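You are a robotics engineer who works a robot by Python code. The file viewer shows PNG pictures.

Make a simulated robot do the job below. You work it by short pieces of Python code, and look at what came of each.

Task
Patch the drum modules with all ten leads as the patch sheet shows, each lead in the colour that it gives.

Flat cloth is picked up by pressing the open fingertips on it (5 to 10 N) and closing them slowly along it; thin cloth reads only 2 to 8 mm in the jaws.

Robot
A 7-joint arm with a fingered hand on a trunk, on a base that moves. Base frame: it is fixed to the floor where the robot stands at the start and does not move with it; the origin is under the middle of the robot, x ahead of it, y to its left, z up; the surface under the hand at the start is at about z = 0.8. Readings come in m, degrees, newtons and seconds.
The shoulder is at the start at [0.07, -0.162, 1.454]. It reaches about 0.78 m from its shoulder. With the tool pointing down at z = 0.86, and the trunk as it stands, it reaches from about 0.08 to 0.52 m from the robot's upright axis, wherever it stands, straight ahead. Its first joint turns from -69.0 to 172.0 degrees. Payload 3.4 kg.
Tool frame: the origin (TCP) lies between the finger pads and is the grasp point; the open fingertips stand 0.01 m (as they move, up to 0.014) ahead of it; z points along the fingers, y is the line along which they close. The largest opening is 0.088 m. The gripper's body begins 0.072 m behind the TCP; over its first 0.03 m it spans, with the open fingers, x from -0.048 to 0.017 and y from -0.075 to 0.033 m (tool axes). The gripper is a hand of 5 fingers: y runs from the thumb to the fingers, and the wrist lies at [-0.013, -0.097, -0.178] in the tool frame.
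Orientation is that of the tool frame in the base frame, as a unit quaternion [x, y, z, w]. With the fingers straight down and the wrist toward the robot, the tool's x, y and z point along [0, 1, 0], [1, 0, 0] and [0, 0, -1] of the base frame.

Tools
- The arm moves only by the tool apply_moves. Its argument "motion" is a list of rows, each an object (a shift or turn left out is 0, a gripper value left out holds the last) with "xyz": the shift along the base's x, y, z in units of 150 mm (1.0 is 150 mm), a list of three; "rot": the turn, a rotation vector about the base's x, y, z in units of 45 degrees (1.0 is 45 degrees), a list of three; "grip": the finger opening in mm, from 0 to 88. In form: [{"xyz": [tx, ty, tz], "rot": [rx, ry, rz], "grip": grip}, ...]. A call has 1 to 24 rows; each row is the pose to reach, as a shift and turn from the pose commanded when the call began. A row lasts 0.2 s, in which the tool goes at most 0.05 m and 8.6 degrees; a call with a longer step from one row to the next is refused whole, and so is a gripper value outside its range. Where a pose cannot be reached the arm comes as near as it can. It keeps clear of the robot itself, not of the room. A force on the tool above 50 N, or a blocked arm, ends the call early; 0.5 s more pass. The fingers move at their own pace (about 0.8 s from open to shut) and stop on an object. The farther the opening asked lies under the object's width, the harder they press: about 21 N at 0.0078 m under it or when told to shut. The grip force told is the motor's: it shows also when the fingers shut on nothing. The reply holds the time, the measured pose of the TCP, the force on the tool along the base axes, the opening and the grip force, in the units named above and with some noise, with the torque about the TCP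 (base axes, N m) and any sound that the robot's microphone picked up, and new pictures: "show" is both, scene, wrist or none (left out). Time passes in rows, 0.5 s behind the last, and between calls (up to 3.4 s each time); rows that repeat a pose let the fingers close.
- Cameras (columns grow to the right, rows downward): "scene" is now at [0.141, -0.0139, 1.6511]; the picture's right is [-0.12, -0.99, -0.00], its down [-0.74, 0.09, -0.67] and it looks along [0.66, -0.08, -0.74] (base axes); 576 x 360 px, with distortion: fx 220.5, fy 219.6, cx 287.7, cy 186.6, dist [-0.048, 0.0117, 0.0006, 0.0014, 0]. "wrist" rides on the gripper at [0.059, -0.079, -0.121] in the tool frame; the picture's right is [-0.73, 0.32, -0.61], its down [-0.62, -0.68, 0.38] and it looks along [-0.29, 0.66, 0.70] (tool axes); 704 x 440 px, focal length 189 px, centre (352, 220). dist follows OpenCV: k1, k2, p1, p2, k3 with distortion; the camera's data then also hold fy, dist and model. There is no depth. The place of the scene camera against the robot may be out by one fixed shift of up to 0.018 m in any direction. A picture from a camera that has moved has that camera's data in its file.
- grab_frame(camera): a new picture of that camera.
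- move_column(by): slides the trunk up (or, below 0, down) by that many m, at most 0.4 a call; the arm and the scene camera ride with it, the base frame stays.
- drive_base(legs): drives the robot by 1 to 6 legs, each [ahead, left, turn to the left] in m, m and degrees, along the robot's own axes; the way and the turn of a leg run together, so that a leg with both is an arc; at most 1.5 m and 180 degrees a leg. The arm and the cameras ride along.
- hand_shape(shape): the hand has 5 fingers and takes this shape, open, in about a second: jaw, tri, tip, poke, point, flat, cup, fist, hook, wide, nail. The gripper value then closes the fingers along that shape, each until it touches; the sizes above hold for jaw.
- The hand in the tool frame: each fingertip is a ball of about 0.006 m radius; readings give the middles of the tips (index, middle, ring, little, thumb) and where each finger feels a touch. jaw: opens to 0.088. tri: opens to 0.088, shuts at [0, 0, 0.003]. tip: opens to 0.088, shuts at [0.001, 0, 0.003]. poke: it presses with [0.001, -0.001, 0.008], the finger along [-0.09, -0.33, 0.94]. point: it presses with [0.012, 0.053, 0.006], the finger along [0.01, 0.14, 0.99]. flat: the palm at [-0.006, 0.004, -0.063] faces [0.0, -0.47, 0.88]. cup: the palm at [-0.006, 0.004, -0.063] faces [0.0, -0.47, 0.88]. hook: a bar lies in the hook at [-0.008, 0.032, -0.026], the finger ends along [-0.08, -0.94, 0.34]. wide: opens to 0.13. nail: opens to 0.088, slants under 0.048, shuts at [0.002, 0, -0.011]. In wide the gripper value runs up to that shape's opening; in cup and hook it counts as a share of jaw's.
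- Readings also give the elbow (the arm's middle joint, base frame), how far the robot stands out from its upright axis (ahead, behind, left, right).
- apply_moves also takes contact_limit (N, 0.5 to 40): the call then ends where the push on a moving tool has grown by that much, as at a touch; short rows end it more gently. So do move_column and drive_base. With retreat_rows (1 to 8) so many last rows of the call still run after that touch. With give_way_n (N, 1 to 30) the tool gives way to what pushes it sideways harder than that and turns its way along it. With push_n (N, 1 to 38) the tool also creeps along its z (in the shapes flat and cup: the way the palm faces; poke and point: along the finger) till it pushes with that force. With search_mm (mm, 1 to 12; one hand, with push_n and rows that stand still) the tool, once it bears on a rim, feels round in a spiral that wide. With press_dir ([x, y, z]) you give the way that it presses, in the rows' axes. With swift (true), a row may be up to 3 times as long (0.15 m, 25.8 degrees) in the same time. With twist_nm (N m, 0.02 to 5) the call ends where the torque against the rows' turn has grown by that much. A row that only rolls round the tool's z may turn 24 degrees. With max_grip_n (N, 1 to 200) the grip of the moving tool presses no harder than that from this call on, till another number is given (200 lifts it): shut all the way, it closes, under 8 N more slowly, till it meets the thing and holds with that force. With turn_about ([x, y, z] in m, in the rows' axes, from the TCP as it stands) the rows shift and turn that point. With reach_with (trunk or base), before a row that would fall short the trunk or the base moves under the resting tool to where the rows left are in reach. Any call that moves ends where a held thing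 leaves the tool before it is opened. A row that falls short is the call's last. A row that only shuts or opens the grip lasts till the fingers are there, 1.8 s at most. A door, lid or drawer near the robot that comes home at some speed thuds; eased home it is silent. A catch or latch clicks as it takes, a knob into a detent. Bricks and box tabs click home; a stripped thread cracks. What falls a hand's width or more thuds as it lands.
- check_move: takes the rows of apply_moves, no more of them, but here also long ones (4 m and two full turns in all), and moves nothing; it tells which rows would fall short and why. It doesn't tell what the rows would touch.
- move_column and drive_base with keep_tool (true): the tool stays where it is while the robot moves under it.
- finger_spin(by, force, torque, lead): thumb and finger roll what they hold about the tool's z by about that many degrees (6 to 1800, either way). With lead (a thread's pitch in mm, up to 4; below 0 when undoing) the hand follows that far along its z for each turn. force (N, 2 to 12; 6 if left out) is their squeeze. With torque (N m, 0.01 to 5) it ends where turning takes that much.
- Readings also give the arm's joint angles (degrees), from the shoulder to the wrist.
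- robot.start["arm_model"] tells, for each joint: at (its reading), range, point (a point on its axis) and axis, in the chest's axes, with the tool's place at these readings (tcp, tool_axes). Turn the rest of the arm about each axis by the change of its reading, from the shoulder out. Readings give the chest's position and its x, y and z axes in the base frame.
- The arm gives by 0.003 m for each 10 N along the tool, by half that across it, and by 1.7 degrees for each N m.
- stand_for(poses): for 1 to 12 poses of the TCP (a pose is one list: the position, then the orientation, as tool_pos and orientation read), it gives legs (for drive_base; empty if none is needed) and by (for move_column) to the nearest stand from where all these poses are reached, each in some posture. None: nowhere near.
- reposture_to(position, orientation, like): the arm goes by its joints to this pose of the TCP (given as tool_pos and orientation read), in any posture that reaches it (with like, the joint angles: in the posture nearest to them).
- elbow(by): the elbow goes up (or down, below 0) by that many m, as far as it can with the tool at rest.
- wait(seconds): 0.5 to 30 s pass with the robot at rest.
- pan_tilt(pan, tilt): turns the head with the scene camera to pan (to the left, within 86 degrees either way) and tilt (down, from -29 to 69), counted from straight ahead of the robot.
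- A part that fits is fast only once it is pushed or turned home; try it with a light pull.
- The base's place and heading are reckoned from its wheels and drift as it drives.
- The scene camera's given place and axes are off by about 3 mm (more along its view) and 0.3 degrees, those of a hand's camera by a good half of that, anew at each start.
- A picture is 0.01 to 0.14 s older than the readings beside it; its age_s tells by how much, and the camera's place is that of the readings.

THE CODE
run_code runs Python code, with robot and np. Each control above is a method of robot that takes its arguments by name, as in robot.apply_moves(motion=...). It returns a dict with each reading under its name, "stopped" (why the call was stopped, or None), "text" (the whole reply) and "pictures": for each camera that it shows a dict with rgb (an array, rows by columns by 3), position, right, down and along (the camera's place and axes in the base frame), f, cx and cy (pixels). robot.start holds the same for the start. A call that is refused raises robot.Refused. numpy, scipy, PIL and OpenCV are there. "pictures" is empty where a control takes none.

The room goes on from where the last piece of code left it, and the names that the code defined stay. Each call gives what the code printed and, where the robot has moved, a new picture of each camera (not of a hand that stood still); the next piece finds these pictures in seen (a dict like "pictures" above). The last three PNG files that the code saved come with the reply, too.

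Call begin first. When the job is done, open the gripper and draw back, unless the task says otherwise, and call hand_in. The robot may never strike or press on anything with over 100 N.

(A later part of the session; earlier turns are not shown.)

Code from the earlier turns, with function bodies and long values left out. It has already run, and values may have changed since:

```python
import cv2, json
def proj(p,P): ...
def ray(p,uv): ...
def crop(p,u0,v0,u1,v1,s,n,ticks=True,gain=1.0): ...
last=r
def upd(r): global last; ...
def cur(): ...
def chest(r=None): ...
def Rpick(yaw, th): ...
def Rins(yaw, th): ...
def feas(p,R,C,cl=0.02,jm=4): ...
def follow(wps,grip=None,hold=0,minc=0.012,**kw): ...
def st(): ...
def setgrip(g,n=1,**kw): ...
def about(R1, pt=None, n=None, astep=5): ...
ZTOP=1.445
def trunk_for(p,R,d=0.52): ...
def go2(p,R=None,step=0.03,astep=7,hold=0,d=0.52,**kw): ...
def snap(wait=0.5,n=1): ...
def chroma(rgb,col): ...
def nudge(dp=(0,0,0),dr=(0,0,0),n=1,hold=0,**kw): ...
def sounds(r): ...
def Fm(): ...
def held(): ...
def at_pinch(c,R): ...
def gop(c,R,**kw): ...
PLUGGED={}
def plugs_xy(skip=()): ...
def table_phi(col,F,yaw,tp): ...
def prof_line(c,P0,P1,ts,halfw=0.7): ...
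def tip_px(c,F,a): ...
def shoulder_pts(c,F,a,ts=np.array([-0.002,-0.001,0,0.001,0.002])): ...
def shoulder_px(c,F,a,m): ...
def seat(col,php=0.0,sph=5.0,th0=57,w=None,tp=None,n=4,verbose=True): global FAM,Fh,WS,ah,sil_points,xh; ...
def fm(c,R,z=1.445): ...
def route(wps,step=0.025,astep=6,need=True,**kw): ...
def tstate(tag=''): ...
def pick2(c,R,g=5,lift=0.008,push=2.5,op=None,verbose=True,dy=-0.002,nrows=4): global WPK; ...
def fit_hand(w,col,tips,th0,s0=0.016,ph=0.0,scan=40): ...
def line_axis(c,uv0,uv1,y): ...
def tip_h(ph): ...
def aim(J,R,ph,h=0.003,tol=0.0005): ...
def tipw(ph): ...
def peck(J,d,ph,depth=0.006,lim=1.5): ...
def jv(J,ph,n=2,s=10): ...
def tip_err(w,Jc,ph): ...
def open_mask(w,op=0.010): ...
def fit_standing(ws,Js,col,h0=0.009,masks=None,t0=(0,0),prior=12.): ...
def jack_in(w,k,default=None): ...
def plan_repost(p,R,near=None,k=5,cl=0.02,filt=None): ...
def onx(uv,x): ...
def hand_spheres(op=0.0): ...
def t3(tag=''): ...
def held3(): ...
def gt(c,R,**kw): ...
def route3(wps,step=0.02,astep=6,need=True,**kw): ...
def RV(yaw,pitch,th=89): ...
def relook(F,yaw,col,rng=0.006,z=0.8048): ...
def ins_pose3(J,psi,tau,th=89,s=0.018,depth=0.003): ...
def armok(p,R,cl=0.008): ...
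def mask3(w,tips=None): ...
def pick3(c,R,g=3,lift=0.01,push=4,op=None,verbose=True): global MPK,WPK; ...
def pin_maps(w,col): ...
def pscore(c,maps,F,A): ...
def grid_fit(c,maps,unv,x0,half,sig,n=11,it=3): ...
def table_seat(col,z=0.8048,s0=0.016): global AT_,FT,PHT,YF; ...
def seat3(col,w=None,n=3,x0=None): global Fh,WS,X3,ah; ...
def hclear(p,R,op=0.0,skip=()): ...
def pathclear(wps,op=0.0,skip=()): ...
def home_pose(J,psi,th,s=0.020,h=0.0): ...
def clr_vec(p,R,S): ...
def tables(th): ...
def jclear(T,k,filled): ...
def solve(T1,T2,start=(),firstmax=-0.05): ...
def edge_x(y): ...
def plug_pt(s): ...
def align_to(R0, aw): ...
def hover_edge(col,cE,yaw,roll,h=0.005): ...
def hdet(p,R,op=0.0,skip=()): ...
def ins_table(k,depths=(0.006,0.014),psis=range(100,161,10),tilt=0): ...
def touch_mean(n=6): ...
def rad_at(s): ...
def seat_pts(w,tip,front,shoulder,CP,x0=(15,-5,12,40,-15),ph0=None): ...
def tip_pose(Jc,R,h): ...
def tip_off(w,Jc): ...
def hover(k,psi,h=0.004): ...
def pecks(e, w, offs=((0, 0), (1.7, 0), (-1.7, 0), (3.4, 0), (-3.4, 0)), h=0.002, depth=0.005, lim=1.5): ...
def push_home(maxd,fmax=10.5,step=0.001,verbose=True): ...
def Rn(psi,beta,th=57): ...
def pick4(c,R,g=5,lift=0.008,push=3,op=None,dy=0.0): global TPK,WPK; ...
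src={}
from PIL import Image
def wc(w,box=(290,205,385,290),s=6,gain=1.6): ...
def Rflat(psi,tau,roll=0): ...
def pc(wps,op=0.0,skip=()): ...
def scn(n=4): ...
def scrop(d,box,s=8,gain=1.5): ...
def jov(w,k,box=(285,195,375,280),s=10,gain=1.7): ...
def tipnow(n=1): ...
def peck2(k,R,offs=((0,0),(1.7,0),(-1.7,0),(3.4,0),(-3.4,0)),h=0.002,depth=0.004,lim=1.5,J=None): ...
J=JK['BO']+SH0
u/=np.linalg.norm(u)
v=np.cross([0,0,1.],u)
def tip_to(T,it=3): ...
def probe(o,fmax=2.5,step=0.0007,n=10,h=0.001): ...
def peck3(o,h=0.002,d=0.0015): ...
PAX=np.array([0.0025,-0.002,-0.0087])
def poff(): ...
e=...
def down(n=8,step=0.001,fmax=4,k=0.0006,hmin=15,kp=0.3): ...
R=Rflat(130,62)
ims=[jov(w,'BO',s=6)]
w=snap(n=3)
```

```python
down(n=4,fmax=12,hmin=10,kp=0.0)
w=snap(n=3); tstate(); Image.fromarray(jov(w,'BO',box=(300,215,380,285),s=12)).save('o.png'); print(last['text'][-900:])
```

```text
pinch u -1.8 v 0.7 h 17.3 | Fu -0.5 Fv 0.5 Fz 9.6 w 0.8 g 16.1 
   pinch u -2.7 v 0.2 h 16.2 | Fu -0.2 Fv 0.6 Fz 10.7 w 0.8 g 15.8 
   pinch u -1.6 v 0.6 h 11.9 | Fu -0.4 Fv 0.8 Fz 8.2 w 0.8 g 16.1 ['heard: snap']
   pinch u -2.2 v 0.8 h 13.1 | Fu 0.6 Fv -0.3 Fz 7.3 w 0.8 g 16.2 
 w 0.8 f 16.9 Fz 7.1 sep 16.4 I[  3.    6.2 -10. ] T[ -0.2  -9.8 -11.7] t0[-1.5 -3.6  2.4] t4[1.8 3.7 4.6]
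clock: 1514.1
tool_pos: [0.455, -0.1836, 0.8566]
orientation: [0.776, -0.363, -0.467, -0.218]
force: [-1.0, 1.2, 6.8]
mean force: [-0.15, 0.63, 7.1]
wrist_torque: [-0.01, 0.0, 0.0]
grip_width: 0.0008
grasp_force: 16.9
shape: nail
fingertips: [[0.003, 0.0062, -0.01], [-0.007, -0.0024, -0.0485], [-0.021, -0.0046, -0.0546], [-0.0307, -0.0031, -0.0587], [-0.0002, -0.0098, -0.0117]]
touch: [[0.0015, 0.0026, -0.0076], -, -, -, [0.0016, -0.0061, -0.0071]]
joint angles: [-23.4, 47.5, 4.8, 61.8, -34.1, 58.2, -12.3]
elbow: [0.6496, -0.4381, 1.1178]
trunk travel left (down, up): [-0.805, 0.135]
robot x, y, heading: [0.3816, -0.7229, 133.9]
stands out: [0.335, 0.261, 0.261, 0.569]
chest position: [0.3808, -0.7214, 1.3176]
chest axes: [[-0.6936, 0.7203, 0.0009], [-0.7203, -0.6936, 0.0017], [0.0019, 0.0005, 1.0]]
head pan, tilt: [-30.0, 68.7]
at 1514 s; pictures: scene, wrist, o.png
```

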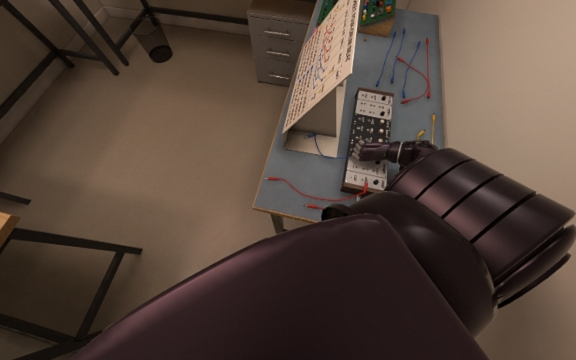

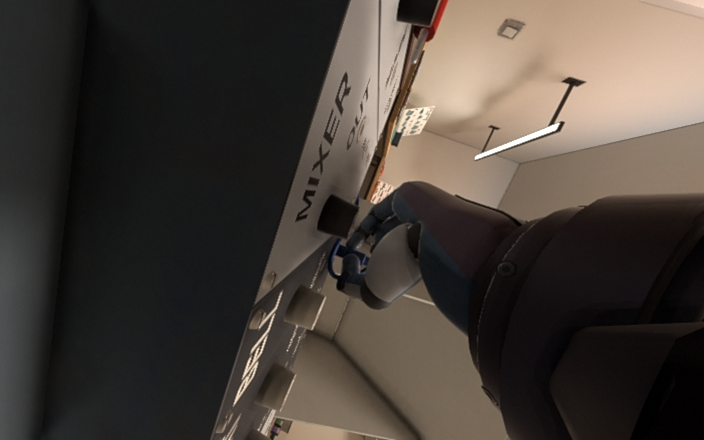

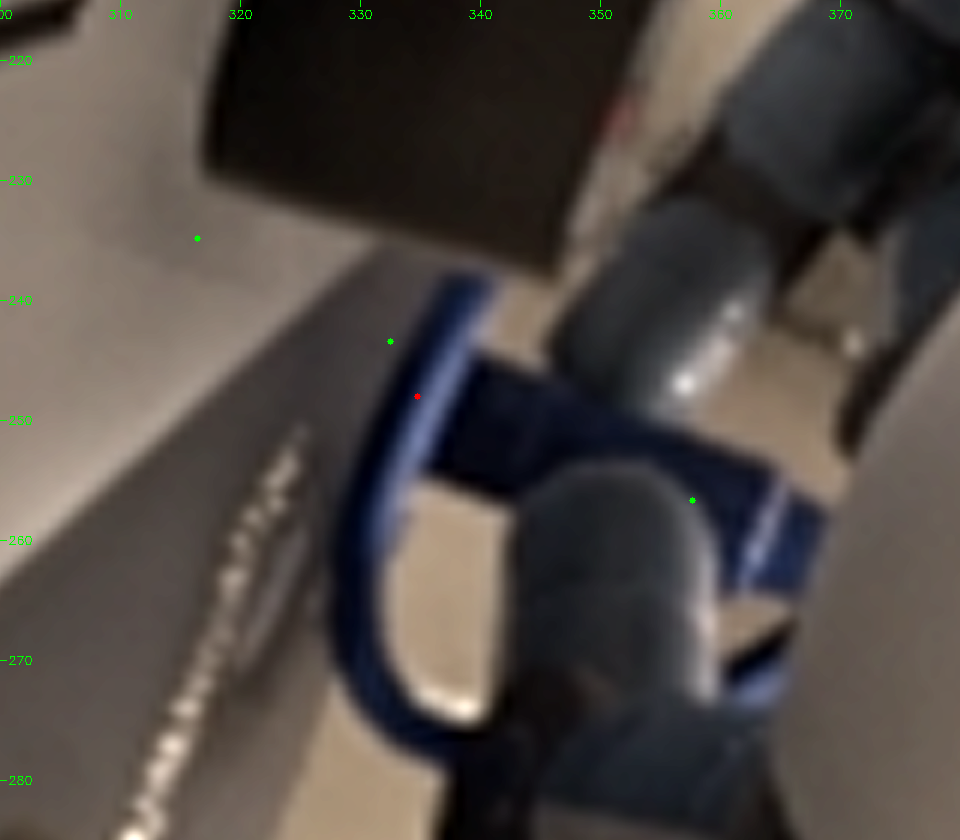

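```python
PLUGGED['BO']='b'
nudge([0,0,0.003],hold=3); print(np.round(Fm(),1))
setgrip(20,n=4); tstate()
p0,R0=cur(); z=R0.apply([0,0,1])
r=go2(p0-z*0.02+[0,0,0.008],R0,step=0.008,contact_limit=3); print(r['stopped'])
r=go2(p0-z*0.03+[0,0,0.07],Rins(130,50),step=0.015); print(r['stopped'])
w=snap(n=3); Image.fromarray(crop(w,200,140,420,340,5,None,gain=1.6,ticks=False)).save('o.png')
sc=scn(); Image.fromarray(scrop(sc,(260,90,440,230),6)).save('s.png')
```

```text
[-0.4  0.7  3. ]
 w 22.0 f 0.0 Fz 0.9 sep 34.3 I[  1.6  16.2 -10.7] T[  1.8 -18.1 -11. ]
None
None
at 1523 s; pictures: scene, wrist, o.png, s.png
```

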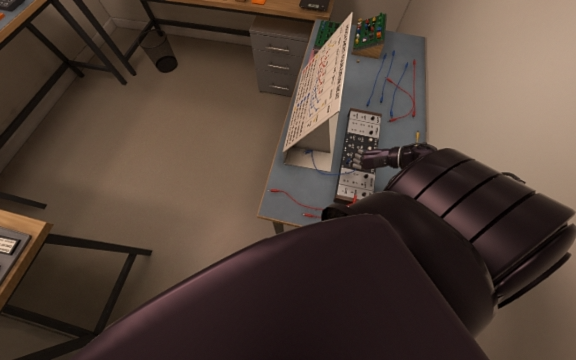

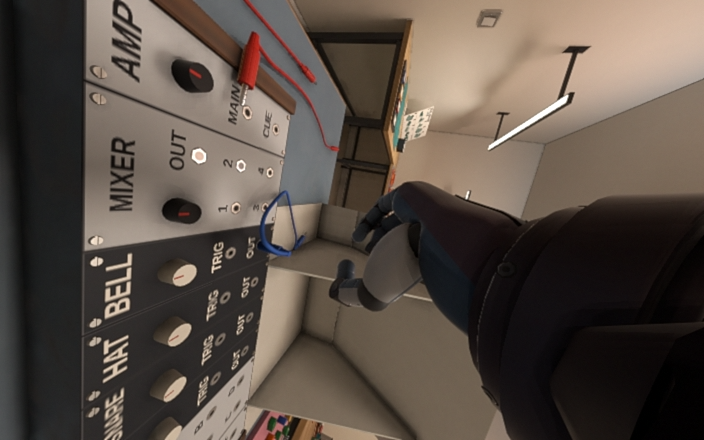

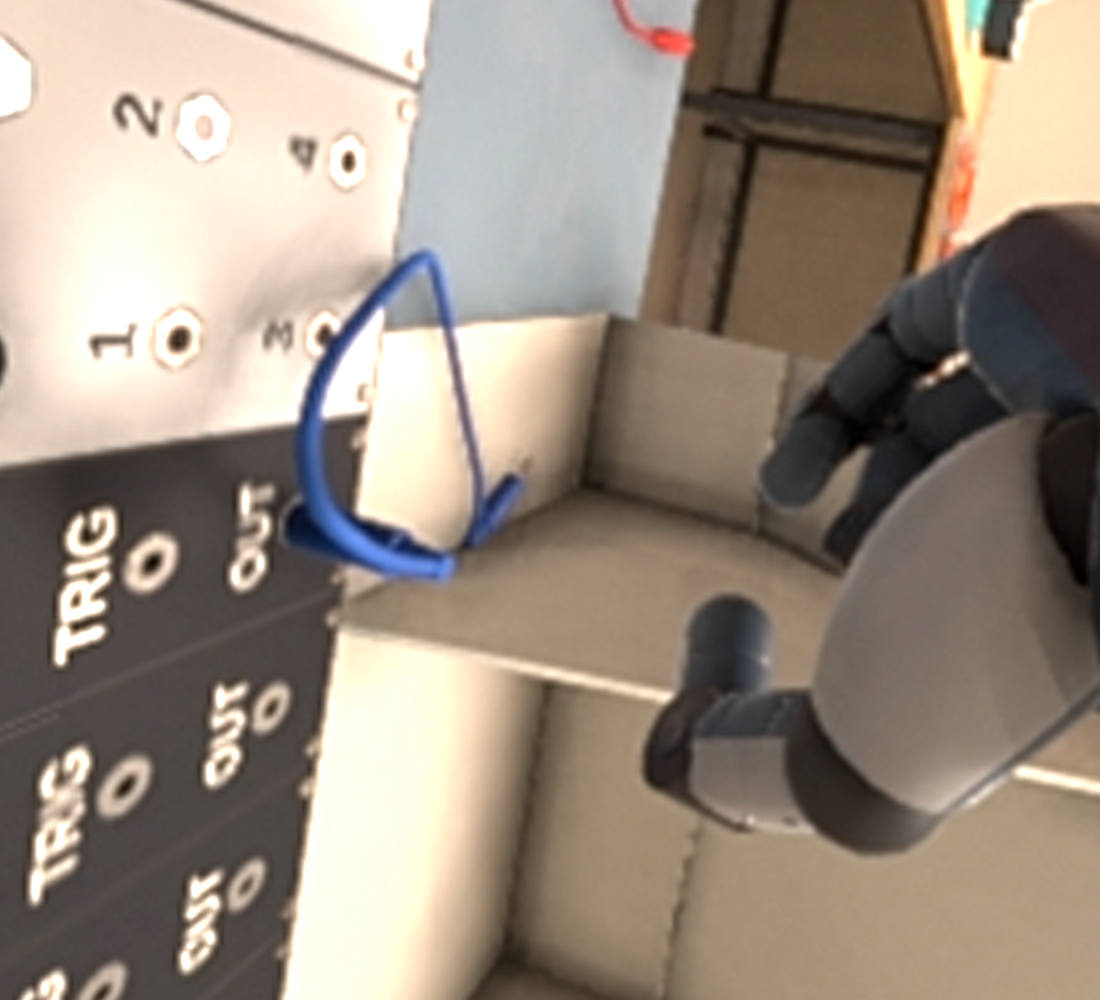

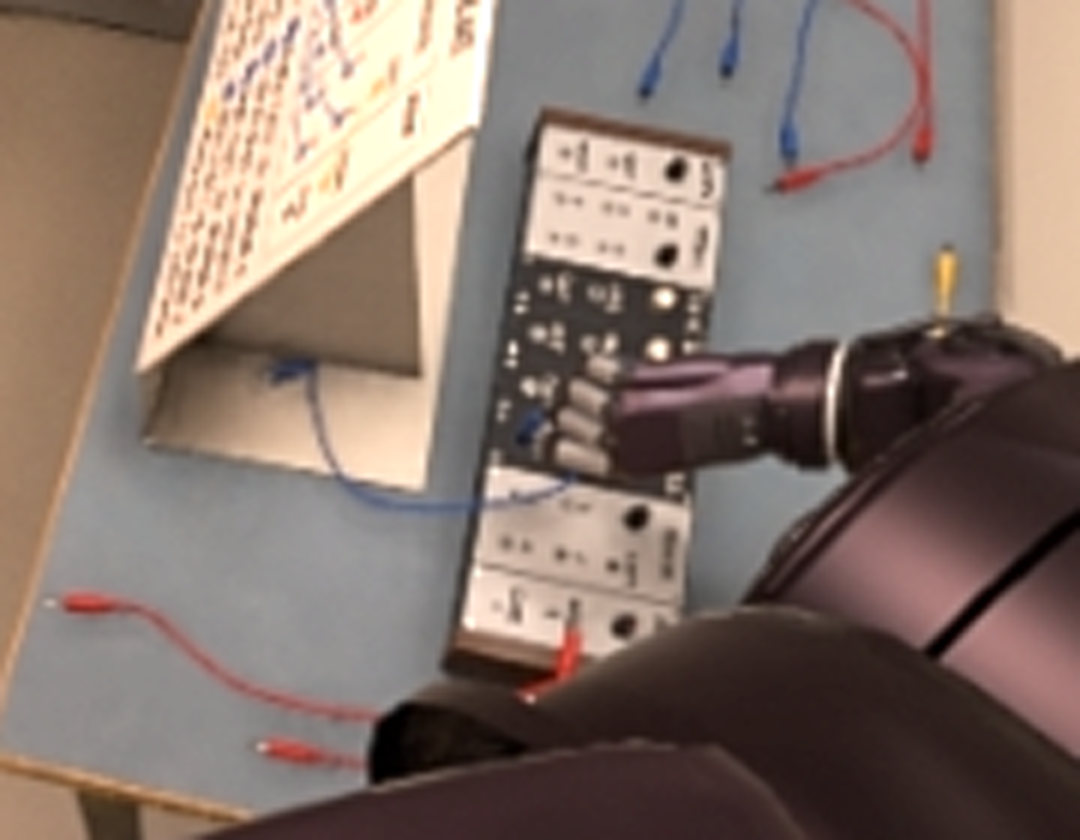

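```python
def feas2(p,R,d=0.52,cl=0.02):
    p=np.array(p,float); C=chest(); z=trunk_for(p,R,d); best=0
    for zz in (z,z-0.04,min(z+0.03,ZTOP)):
        Q,E=feas(p,R,(np.r_[C[0][:2],zz],C[1]),cl=cl); best=max(best,len(Q))
        if best: break
    return best
for c in ((0.395,-0.235,0.82),(0.37,-0.30,0.81),(0.39,-0.37,0.82)):
    print(c,[(y,feas2(at_pinch(c,Rpick(y,88)),Rpick(y,88))) for y in range(0,360,20)])
print(src['ray'][1] if 'ray' in src else '')
```

```text
(0.395, -0.235, 0.82) [(0, 0), (20, 0), (40, 0), (60, 0), (80, 0), (100, 0), (120, 0), (140, 61), (160, 57), (180, 40), (200, 73), (220, 91), (240, 90), (260, 71), (280, 47), (300, 35), (320, 0), (340, 0)]
(0.37, -0.3, 0.81) [(0, 16), (20, 0), (40, 0), (60, 0), (80, 18), (100, 0), (120, 31), (140, 46), (160, 35), (180, 38), (200, 45), (220, 58), (240, 87), (260, 83), (280, 61), (300, 46), (320, 36), (340, 28)]
(0.39, -0.37, 0.82) [(0, 44), (20, 38), (40, 34), (60, 28), (80, 22), (100, 14), (120, 9), (140, 15), (160, 26), (180, 35), (200, 46), (220, 48), (240, 53), (260, 54), (280, 62), (300, 53), (320, 45), (340, 46)]
at 1523 s; pictures: none, as the robot has not moved
```

```python
def pcn(wps,op=0.0,skip=()): return pc([(at_pinch(c,R),R) for c,R in wps],op,skip)
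W=[((0.45,-0.29,0.97),Rpick(290,75)),((0.41,-0.29,0.95),Rpick(240,88)),((0.39,-0.25,0.89),Rpick(200,88))]
print(pcn(W,0.012))
for c,R in W: gop(c,R,step=0.03)
st(); w=snap(n=3); WA=w
im=crop(w,180,120,460,400,4,None,gain=1.6,ticks=True); Image.fromarray(im).save('o.png')
```

```text
[(0.0683, 'BO'), (0.0966, 'case'), (0.0513, 'case')]
t 1529.0 p [0.3912, -0.2457, 0.8807] F [0.1, 0.2, -0.4] grip 0.0209 0.1 J [18.7, 61.6, -82.3, 91.9, -14.7, -43.6, 119.8] elb [0.5896, -0.3405, 1.2722] chest z 1.4342 clr 0.063
at 1530 s; pictures: scene, wrist, o.png
```

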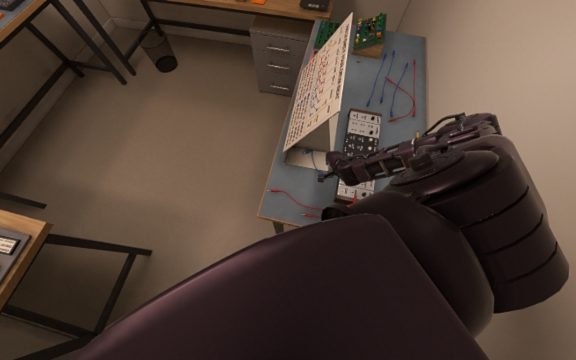

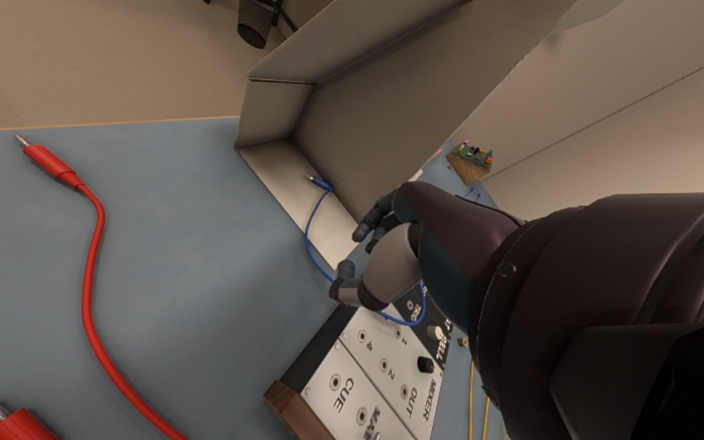

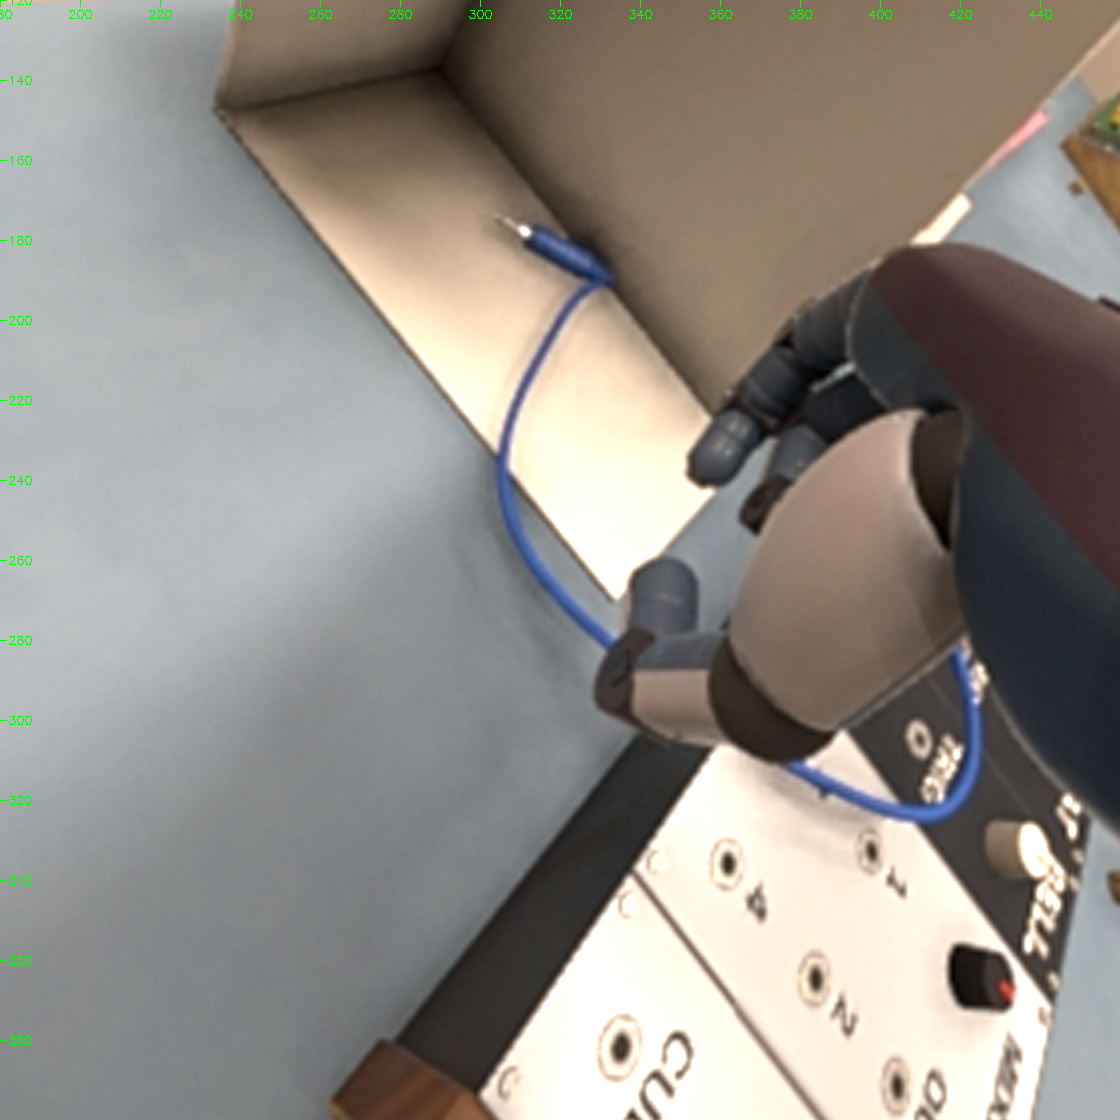

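```python
from scipy.ndimage import map_coordinates
HM=np.zeros((440,704),np.uint8); cv2.fillPoly(HM,[np.array([[704,188],[520,205],[415,176],[393,186],[348,225],[352,262],[326,280],[330,300],[372,315],[420,288],[462,345],[490,440],[704,440]],np.int32)],1)
def hull3d(views,col,lo,hi,res=0.002,thr=0.45,minv=2):
    G=np.stack(np.meshgrid(*[np.arange(a,b,res) for a,b in zip(lo,hi)],indexing='ij'),-1).reshape(-1,3); ok=np.ones(len(G),bool); nv=np.zeros(len(G))
    for w in views:
        ch=cv2.dilate(chroma(w['rgb'],col).astype(np.float32),np.ones((2,2),np.uint8)); idx=np.where(ok)[0]; uv=proj(w,G[idx])
        ins=(uv[:,0]>0)&(uv[:,0]<703)&(uv[:,1]>0)&(uv[:,1]<439)&((G[idx]-w['position'])@w['along']>0.02); q=np.clip(uv,0,[703,439]).astype(int)
        vis=ins&(HM[q[:,1],q[:,0]]==0); val=map_coordinates(ch,[uv[:,1],uv[:,0]],order=1)
        ok[idx[vis&(val<thr)]]=False; nv[idx[vis]]+=1
    return G[ok&(nv>=minv)]
VS=[WA]
for c,R in [((0.395,-0.29,0.88),Rpick(200,88)),((0.40,-0.26,0.93),Rpick(225,88))]:
    gop(c,R); VS.append(snap(n=2))
P=hull3d(VS,'b',(0.28,-0.3,0.8),(0.52,-0.12,0.9),minv=3)
for x in np.arange(0.30,0.51,0.01):
    m=np.abs(P[:,0]-x)<0.003
    if m.any(): print('%.2f'%x,np.round(np.median(P[m],0),3),np.round(np.ptp(P[m],axis=0),3),m.sum())
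```

```text
0.30 [ 0.3   -0.154  0.806] [0.004 0.02  0.016] 60
0.31 [ 0.31  -0.148  0.806] [0.004 0.04  0.026] 99
0.32 [ 0.32  -0.154  0.816] [0.004 0.04  0.034] 128
0.36 [ 0.36  -0.226  0.806] [0.004 0.012 0.016] 31
0.37 [ 0.37  -0.232  0.81 ] [0.004 0.012 0.02 ] 40
0.38 [ 0.38  -0.236  0.815] [0.004 0.014 0.022] 42
0.39 [ 0.39 -0.24  0.82] [0.004 0.016 0.026] 47
0.40 [ 0.398 -0.238  0.82 ] [0.004 0.016 0.024] 30
0.48 [ 0.481 -0.225  0.861] [0.002 0.002 0.002] 2
at 1533 s; pictures: scene, wrist
```

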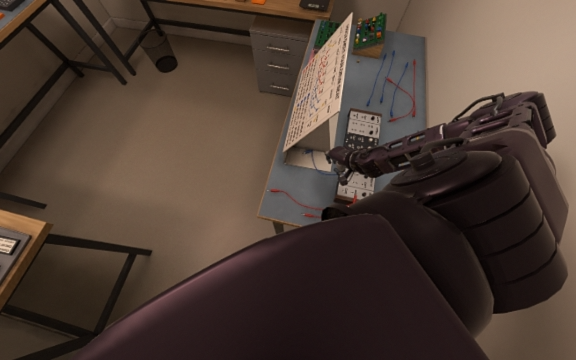

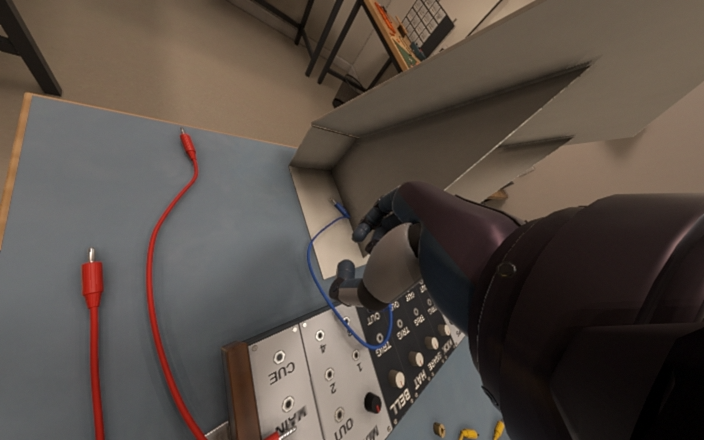

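```python
R=Rpick(190,88); c=np.array([0.392,-0.240,0.810])
print({k:round(v*1000) for k,v in hdet(at_pinch(c,R),R,0.017).items()})
gop(c+[0,0,0.045],R,grip=34); r=gop(c,R,step=0.01,contact_limit=3); print(r['stopped'])
upd(robot.apply_moves(motion=[{'grip':0}]*4,max_grip_n=5)); tstate('caged')
ims=[]
for c in [(0.392,-0.27,0.82),(0.39,-0.31,0.825),(0.385,-0.35,0.825)]:
    r=gop(c,R,step=0.015,contact_limit=3); w=snap(n=1); ims.append(crop(w,220,130,460,370,2,None,gain=1.6,ticks=False)); print(r['stopped'],np.round(Fm(),1))
Image.fromarray(np.hstack(ims)).save('o.png')
```

```text
{'BO': 28, 'knob': 87, 'case': 6, 'sheet': 58, 'wall': 316, 'tips': 39, 'table': 4}
None
caged w 0.2 f 4.2 Fz 0.1 sep 7.0 I[  3.9  -1.2 -10.1] T[  1.9  -7.7 -11.7]
None [-0.7  0.3  0.2]
None [-0.4 -0.2 -0.2]
None [0.5 0.6 0.1]
at 1549 s; pictures: scene, wrist, o.png
```

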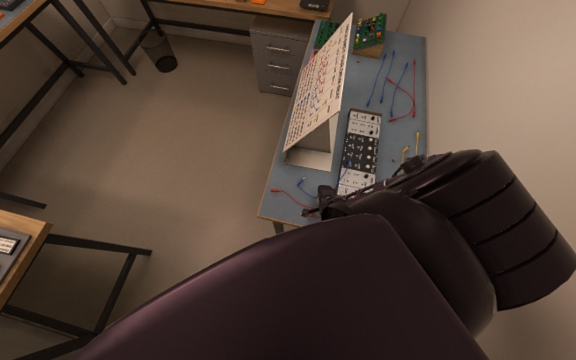

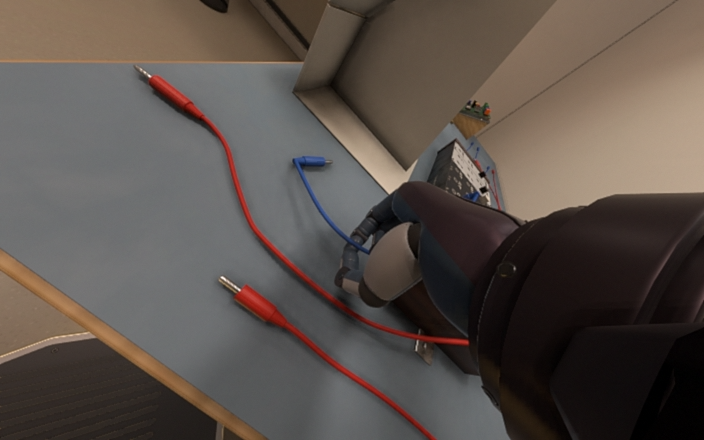

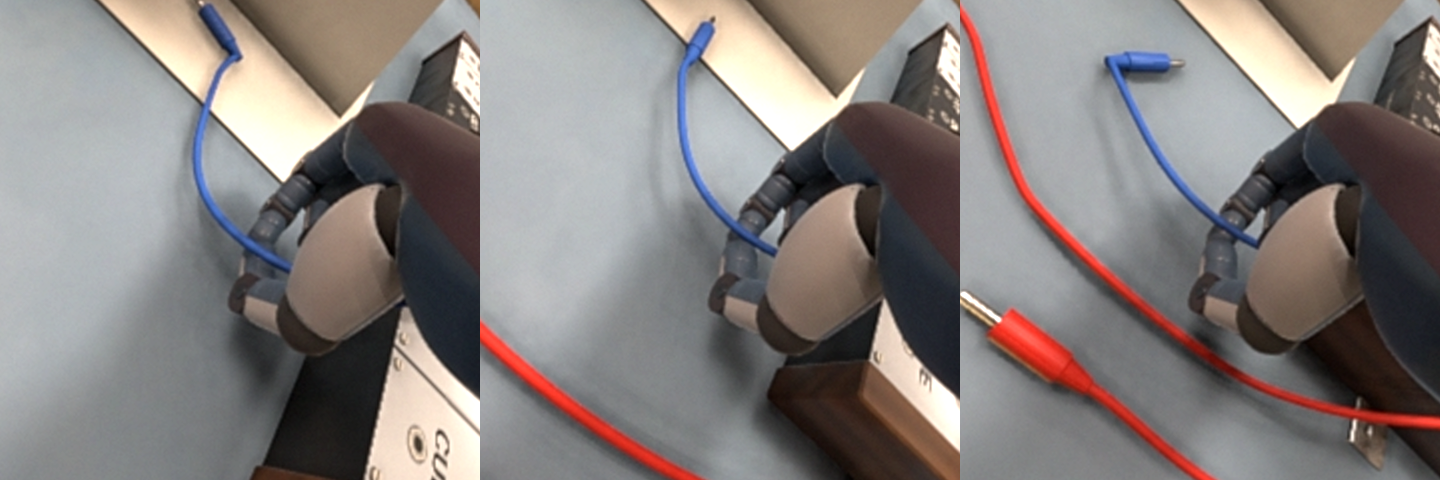

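```python
ims=[]
for c in [(0.385,-0.37,0.88),(0.385,-0.38,0.935)]:
    r=gop(c,R,step=0.015,contact_limit=3); w=snap(n=1); ims.append(crop(w,200,130,440,370,3,None,gain=1.6,ticks=False)); print(r['stopped'],np.round(Fm(),1))
Image.fromarray(np.hstack(ims)).save('o.png')
```

```text
None [0.5 0.3 0. ]
None [ 0.5  0.8 -0.4]
at 1557 s; pictures: scene, wrist, o.png
```

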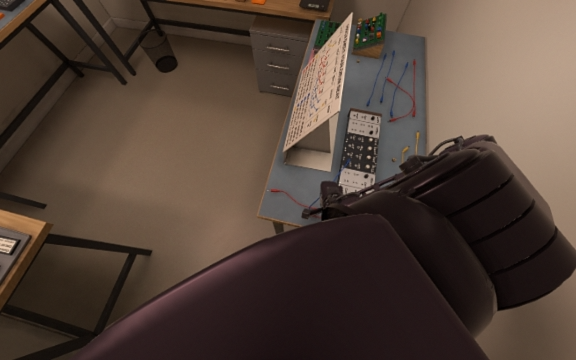

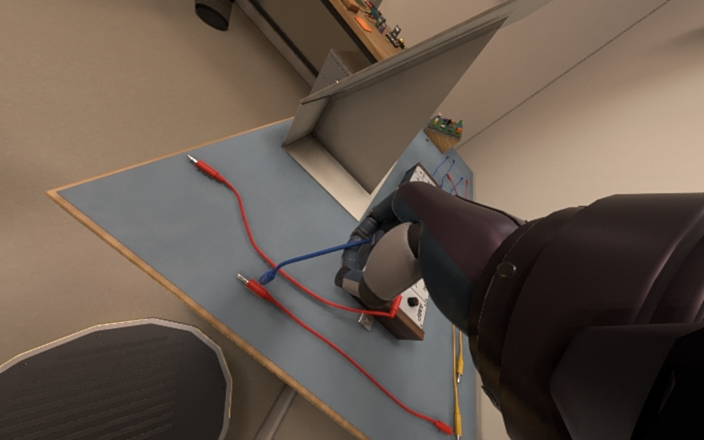

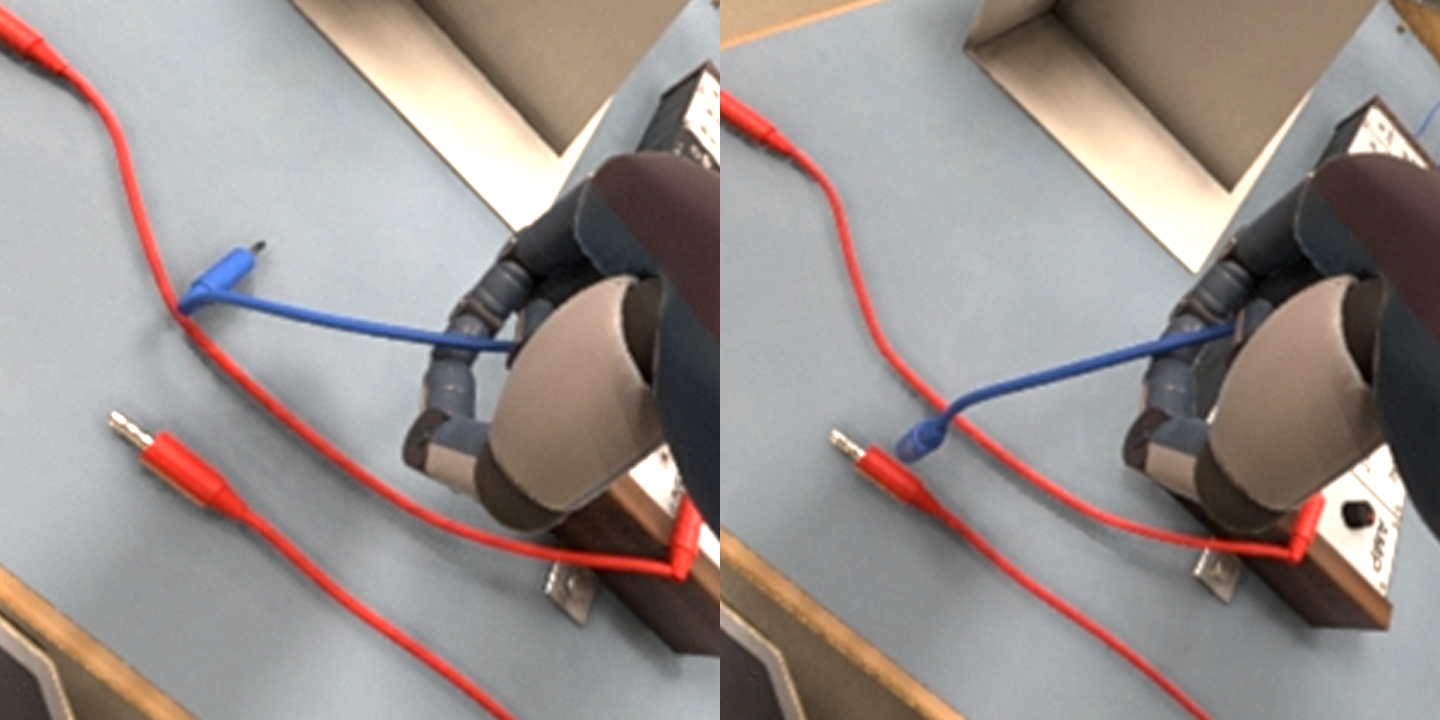

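```python
w1=snap(n=2); gop((0.385,-0.345,0.925),R,step=0.015); w2=snap(wait=1.0,n=2)
for w in (w1,w2):
    for d in (0.17,0.19,0.21):
        m=chroma(w['rgb'],'b')>0.5; m[HM>0]=0; ys,xs=np.where(m[200:340,200:330]); i=xs.argmin(); uv=np.array([xs[i]+203,ys[i]+200.]); r_=ray(w,uv); r_=np.ravel(r_)
        print(uv,np.round(w['position']+r_/np.linalg.norm(r_)*d,3))
sc=scn(); Image.fromarray(scrop(sc,(260,140,400,235),7)).save('s.png')
Image.fromarray(crop(w2,200,130,440,370,3,None,gain=1.6,ticks=True)).save('o.png')
```

```text
[269. 275.] [ 0.354 -0.416  0.886]
[269. 275.] [ 0.355 -0.41   0.867]
[269. 275.] [ 0.356 -0.404  0.848]
[268. 274.] [ 0.353 -0.381  0.877]
[268. 274.] [ 0.354 -0.375  0.858]
[268. 274.] [ 0.355 -0.369  0.838]
at 1560 s; pictures: scene, wrist, s.png, o.png
```

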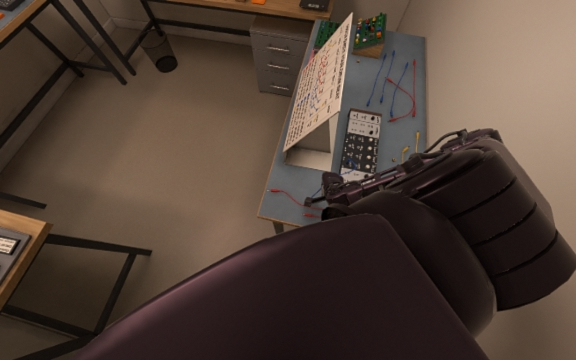

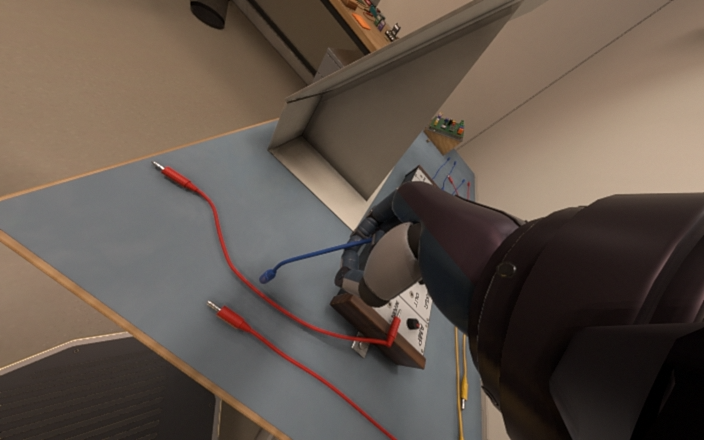

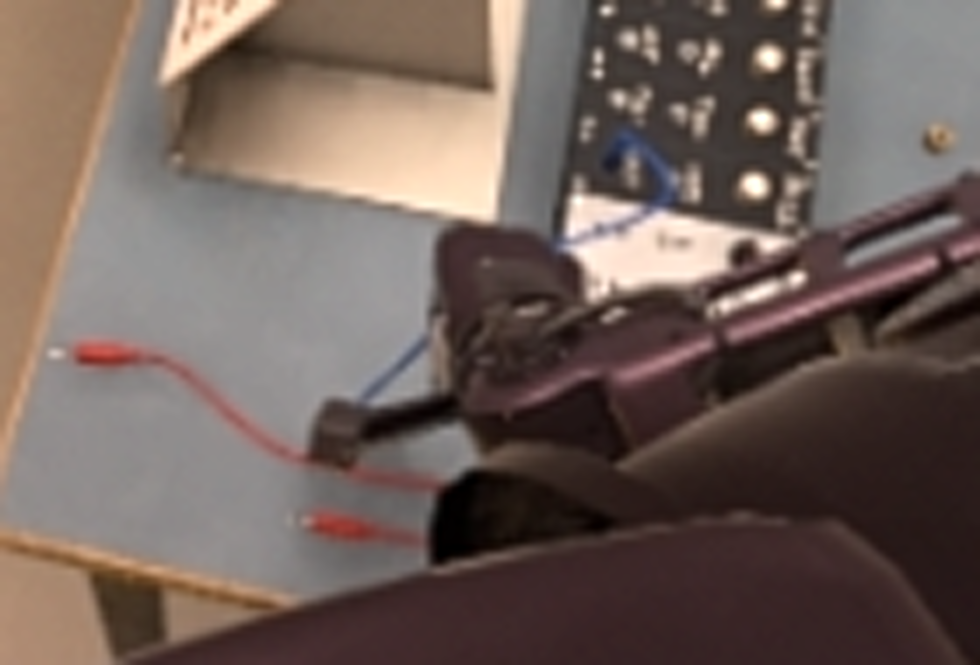

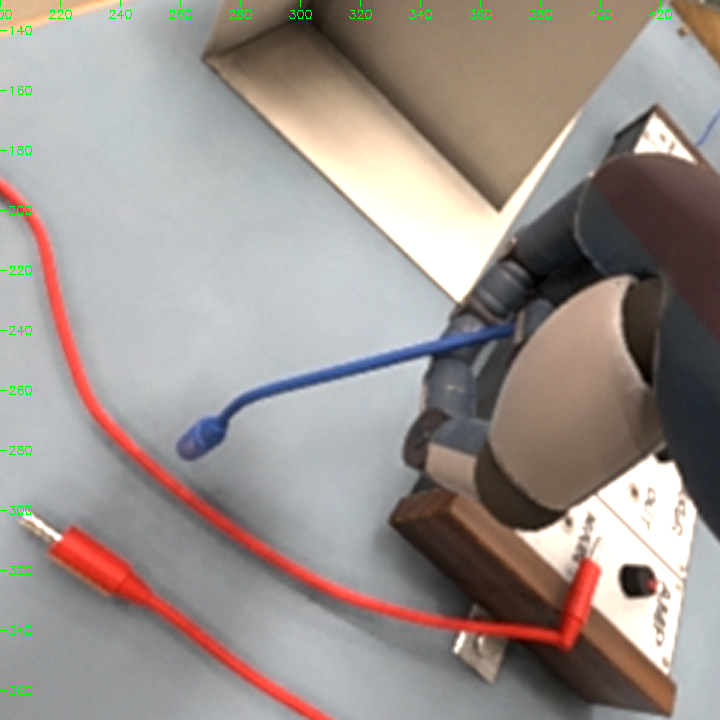

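```python
W=[((0.378,-0.32,0.905),R),((0.378,-0.315,0.882),R),((0.378,-0.285,0.855),R),((0.378,-0.262,0.825),R)]
print(pcn(W,0.012)); ims=[]
for c,R_ in W:
    r=gop(c,R_,step=0.01); w=snap(n=1); ims.append(crop(w,160,150,400,390,2,None,gain=1.6,ticks=False))
Image.fromarray(np.hstack(ims)).save('o.png')
```

```text
[(0.074, 'case'), (0.0593, 'case'), (0.0358, 'case'), (0.017, 'case')]
at 1568 s; pictures: scene, wrist, o.png
```

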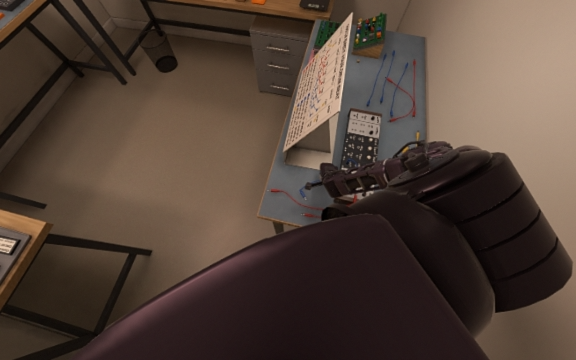

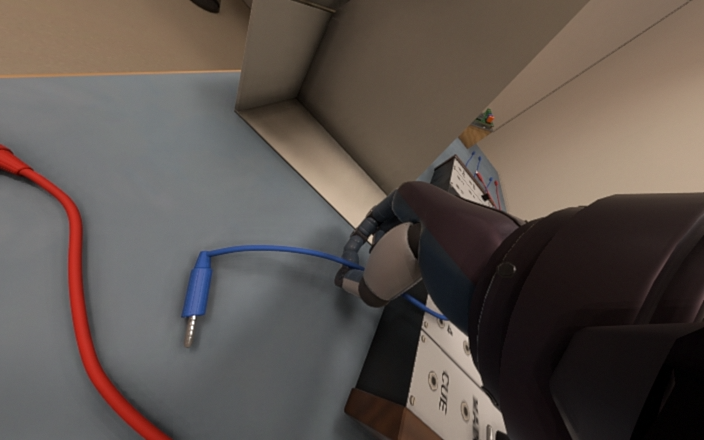

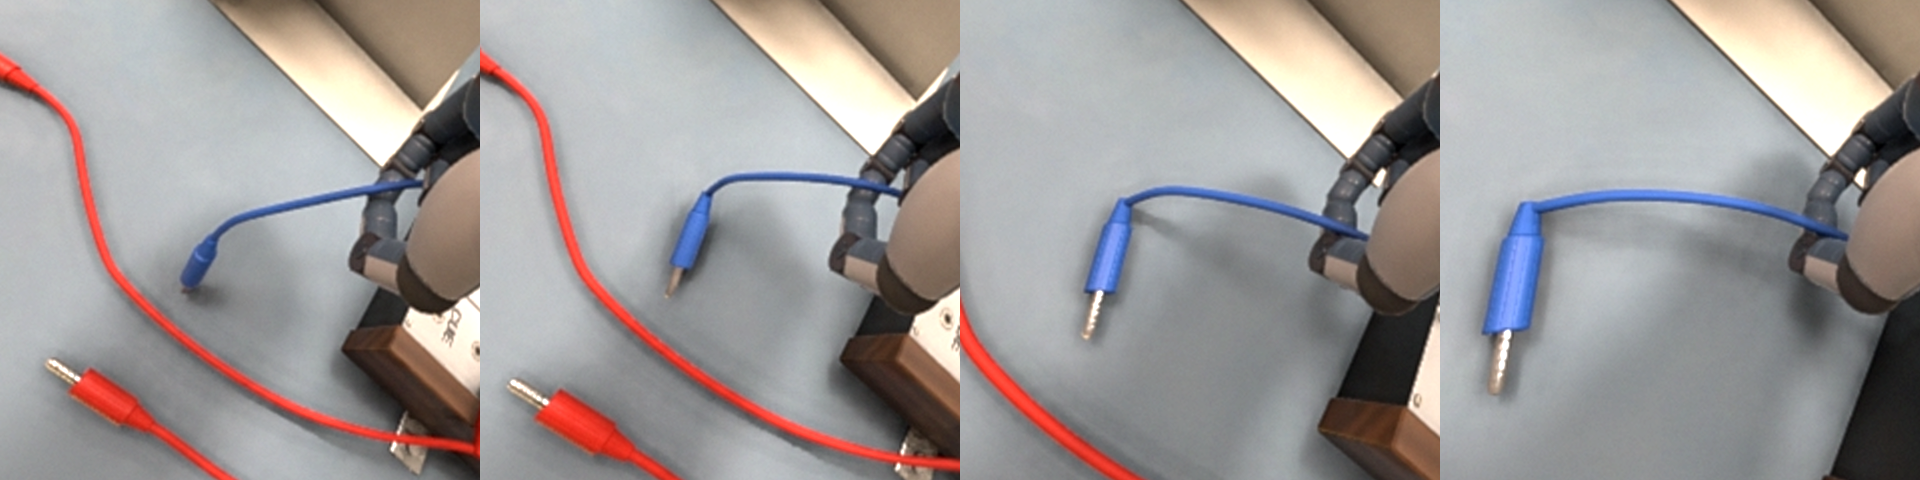

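```python
setgrip(34,n=4); gop((0.378,-0.262,0.865),R,step=0.01); w=snap(n=3)
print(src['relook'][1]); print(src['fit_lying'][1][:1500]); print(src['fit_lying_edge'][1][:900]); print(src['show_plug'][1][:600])
Image.fromarray(crop(w,160,150,400,390,4,None,gain=1.6,ticks=True)).save('o.png')
```

```text
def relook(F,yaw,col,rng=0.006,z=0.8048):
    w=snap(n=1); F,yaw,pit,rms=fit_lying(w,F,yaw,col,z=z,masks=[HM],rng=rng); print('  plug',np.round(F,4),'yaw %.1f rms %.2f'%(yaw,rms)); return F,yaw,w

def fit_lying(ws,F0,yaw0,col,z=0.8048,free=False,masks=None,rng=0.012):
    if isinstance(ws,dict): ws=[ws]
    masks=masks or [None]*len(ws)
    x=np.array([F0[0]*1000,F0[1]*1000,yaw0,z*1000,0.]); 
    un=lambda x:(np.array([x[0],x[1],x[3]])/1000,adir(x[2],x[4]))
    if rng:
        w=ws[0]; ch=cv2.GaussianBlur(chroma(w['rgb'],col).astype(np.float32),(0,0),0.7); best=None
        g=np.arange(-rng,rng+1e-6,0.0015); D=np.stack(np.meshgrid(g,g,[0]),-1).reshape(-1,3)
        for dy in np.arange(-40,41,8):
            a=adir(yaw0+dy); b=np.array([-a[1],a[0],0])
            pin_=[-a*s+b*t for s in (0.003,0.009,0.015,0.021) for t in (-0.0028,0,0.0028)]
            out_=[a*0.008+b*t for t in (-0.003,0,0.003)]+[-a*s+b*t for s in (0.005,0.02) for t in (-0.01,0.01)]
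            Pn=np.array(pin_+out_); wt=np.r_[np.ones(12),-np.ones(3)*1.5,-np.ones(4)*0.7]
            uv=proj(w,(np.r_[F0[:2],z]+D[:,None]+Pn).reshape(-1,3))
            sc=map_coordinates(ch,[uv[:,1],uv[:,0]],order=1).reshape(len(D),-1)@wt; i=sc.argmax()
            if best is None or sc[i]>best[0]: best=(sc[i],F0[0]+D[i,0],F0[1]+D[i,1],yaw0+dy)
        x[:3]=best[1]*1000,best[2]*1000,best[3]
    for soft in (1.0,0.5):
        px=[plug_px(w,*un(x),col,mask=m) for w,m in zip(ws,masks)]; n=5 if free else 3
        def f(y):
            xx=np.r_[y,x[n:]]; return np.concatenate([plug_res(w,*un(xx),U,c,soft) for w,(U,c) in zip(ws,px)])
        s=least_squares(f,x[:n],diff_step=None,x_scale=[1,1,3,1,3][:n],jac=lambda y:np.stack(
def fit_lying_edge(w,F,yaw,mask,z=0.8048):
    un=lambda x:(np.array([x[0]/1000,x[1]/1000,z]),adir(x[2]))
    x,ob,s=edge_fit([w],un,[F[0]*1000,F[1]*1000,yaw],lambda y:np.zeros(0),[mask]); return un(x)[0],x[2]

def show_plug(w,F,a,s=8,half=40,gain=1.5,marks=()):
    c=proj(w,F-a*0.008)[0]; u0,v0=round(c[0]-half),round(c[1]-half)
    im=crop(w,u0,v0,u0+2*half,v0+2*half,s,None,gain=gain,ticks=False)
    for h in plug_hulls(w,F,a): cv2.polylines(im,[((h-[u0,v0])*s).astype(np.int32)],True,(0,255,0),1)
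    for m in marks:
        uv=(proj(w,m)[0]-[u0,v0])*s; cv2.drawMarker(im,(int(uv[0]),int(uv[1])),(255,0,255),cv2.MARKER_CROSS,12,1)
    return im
at 1571 s; pictures: scene, wrist, o.png
```

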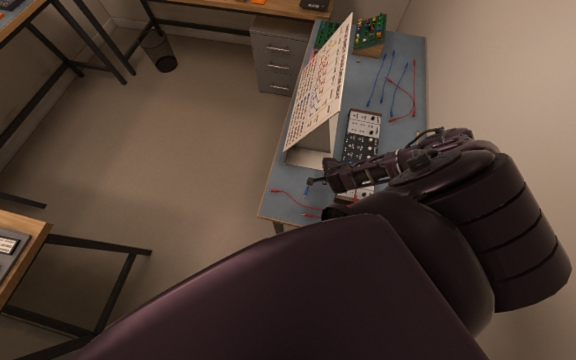

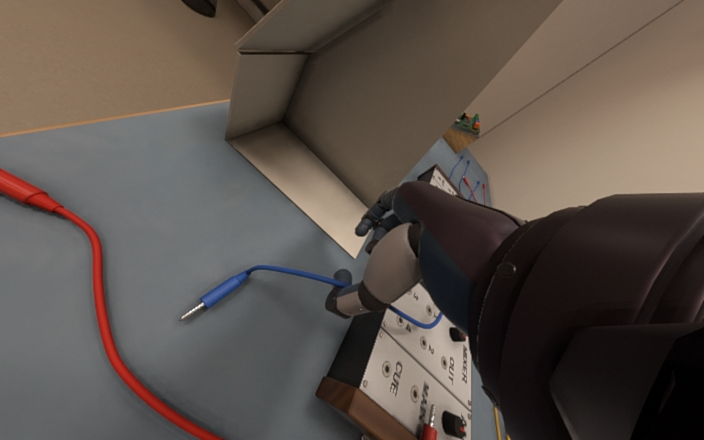

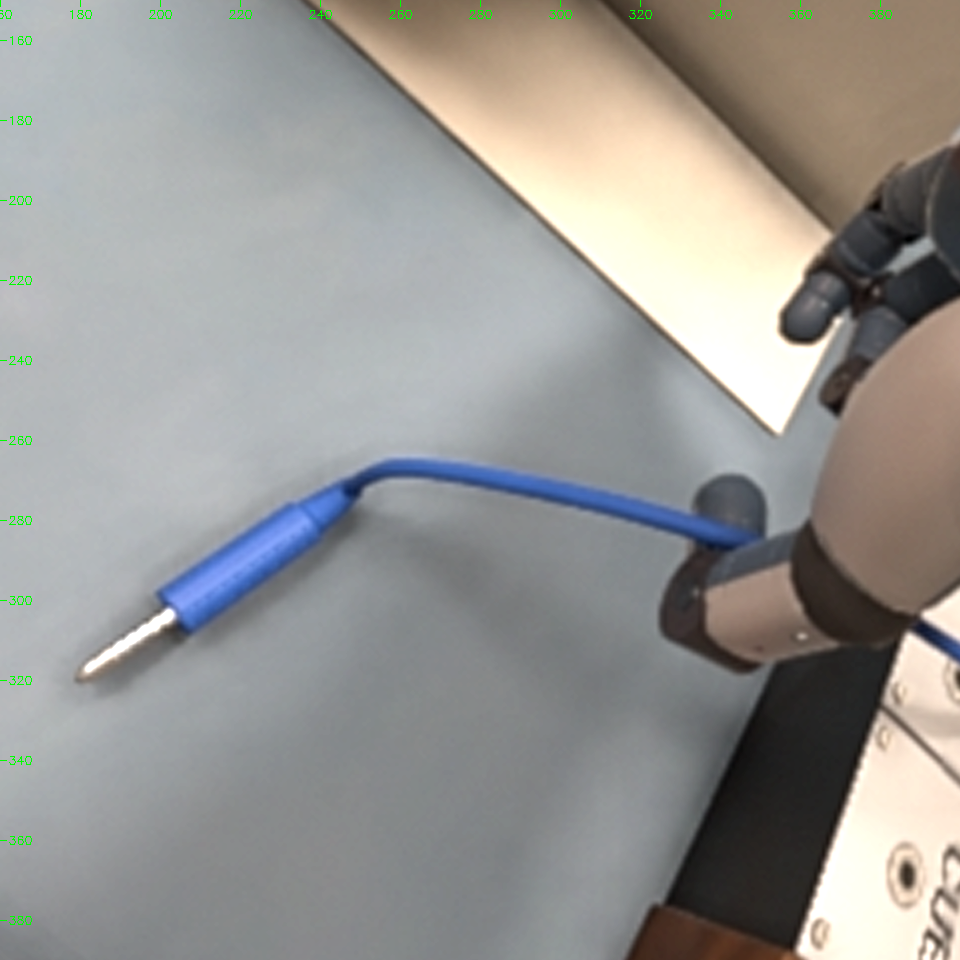

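```python
gop((0.378,-0.262,0.83),R,step=0.01); gop((0.378,-0.275,0.82),R,step=0.01); setgrip(56,n=4); gop((0.378,-0.275,0.88),R,step=0.012); w=snap(n=3)
Image.fromarray(crop(w,160,150,400,390,4,None,gain=1.6,ticks=True)).save('o.png')
```

```text
at 1580 s; pictures: scene, wrist, o.png
```

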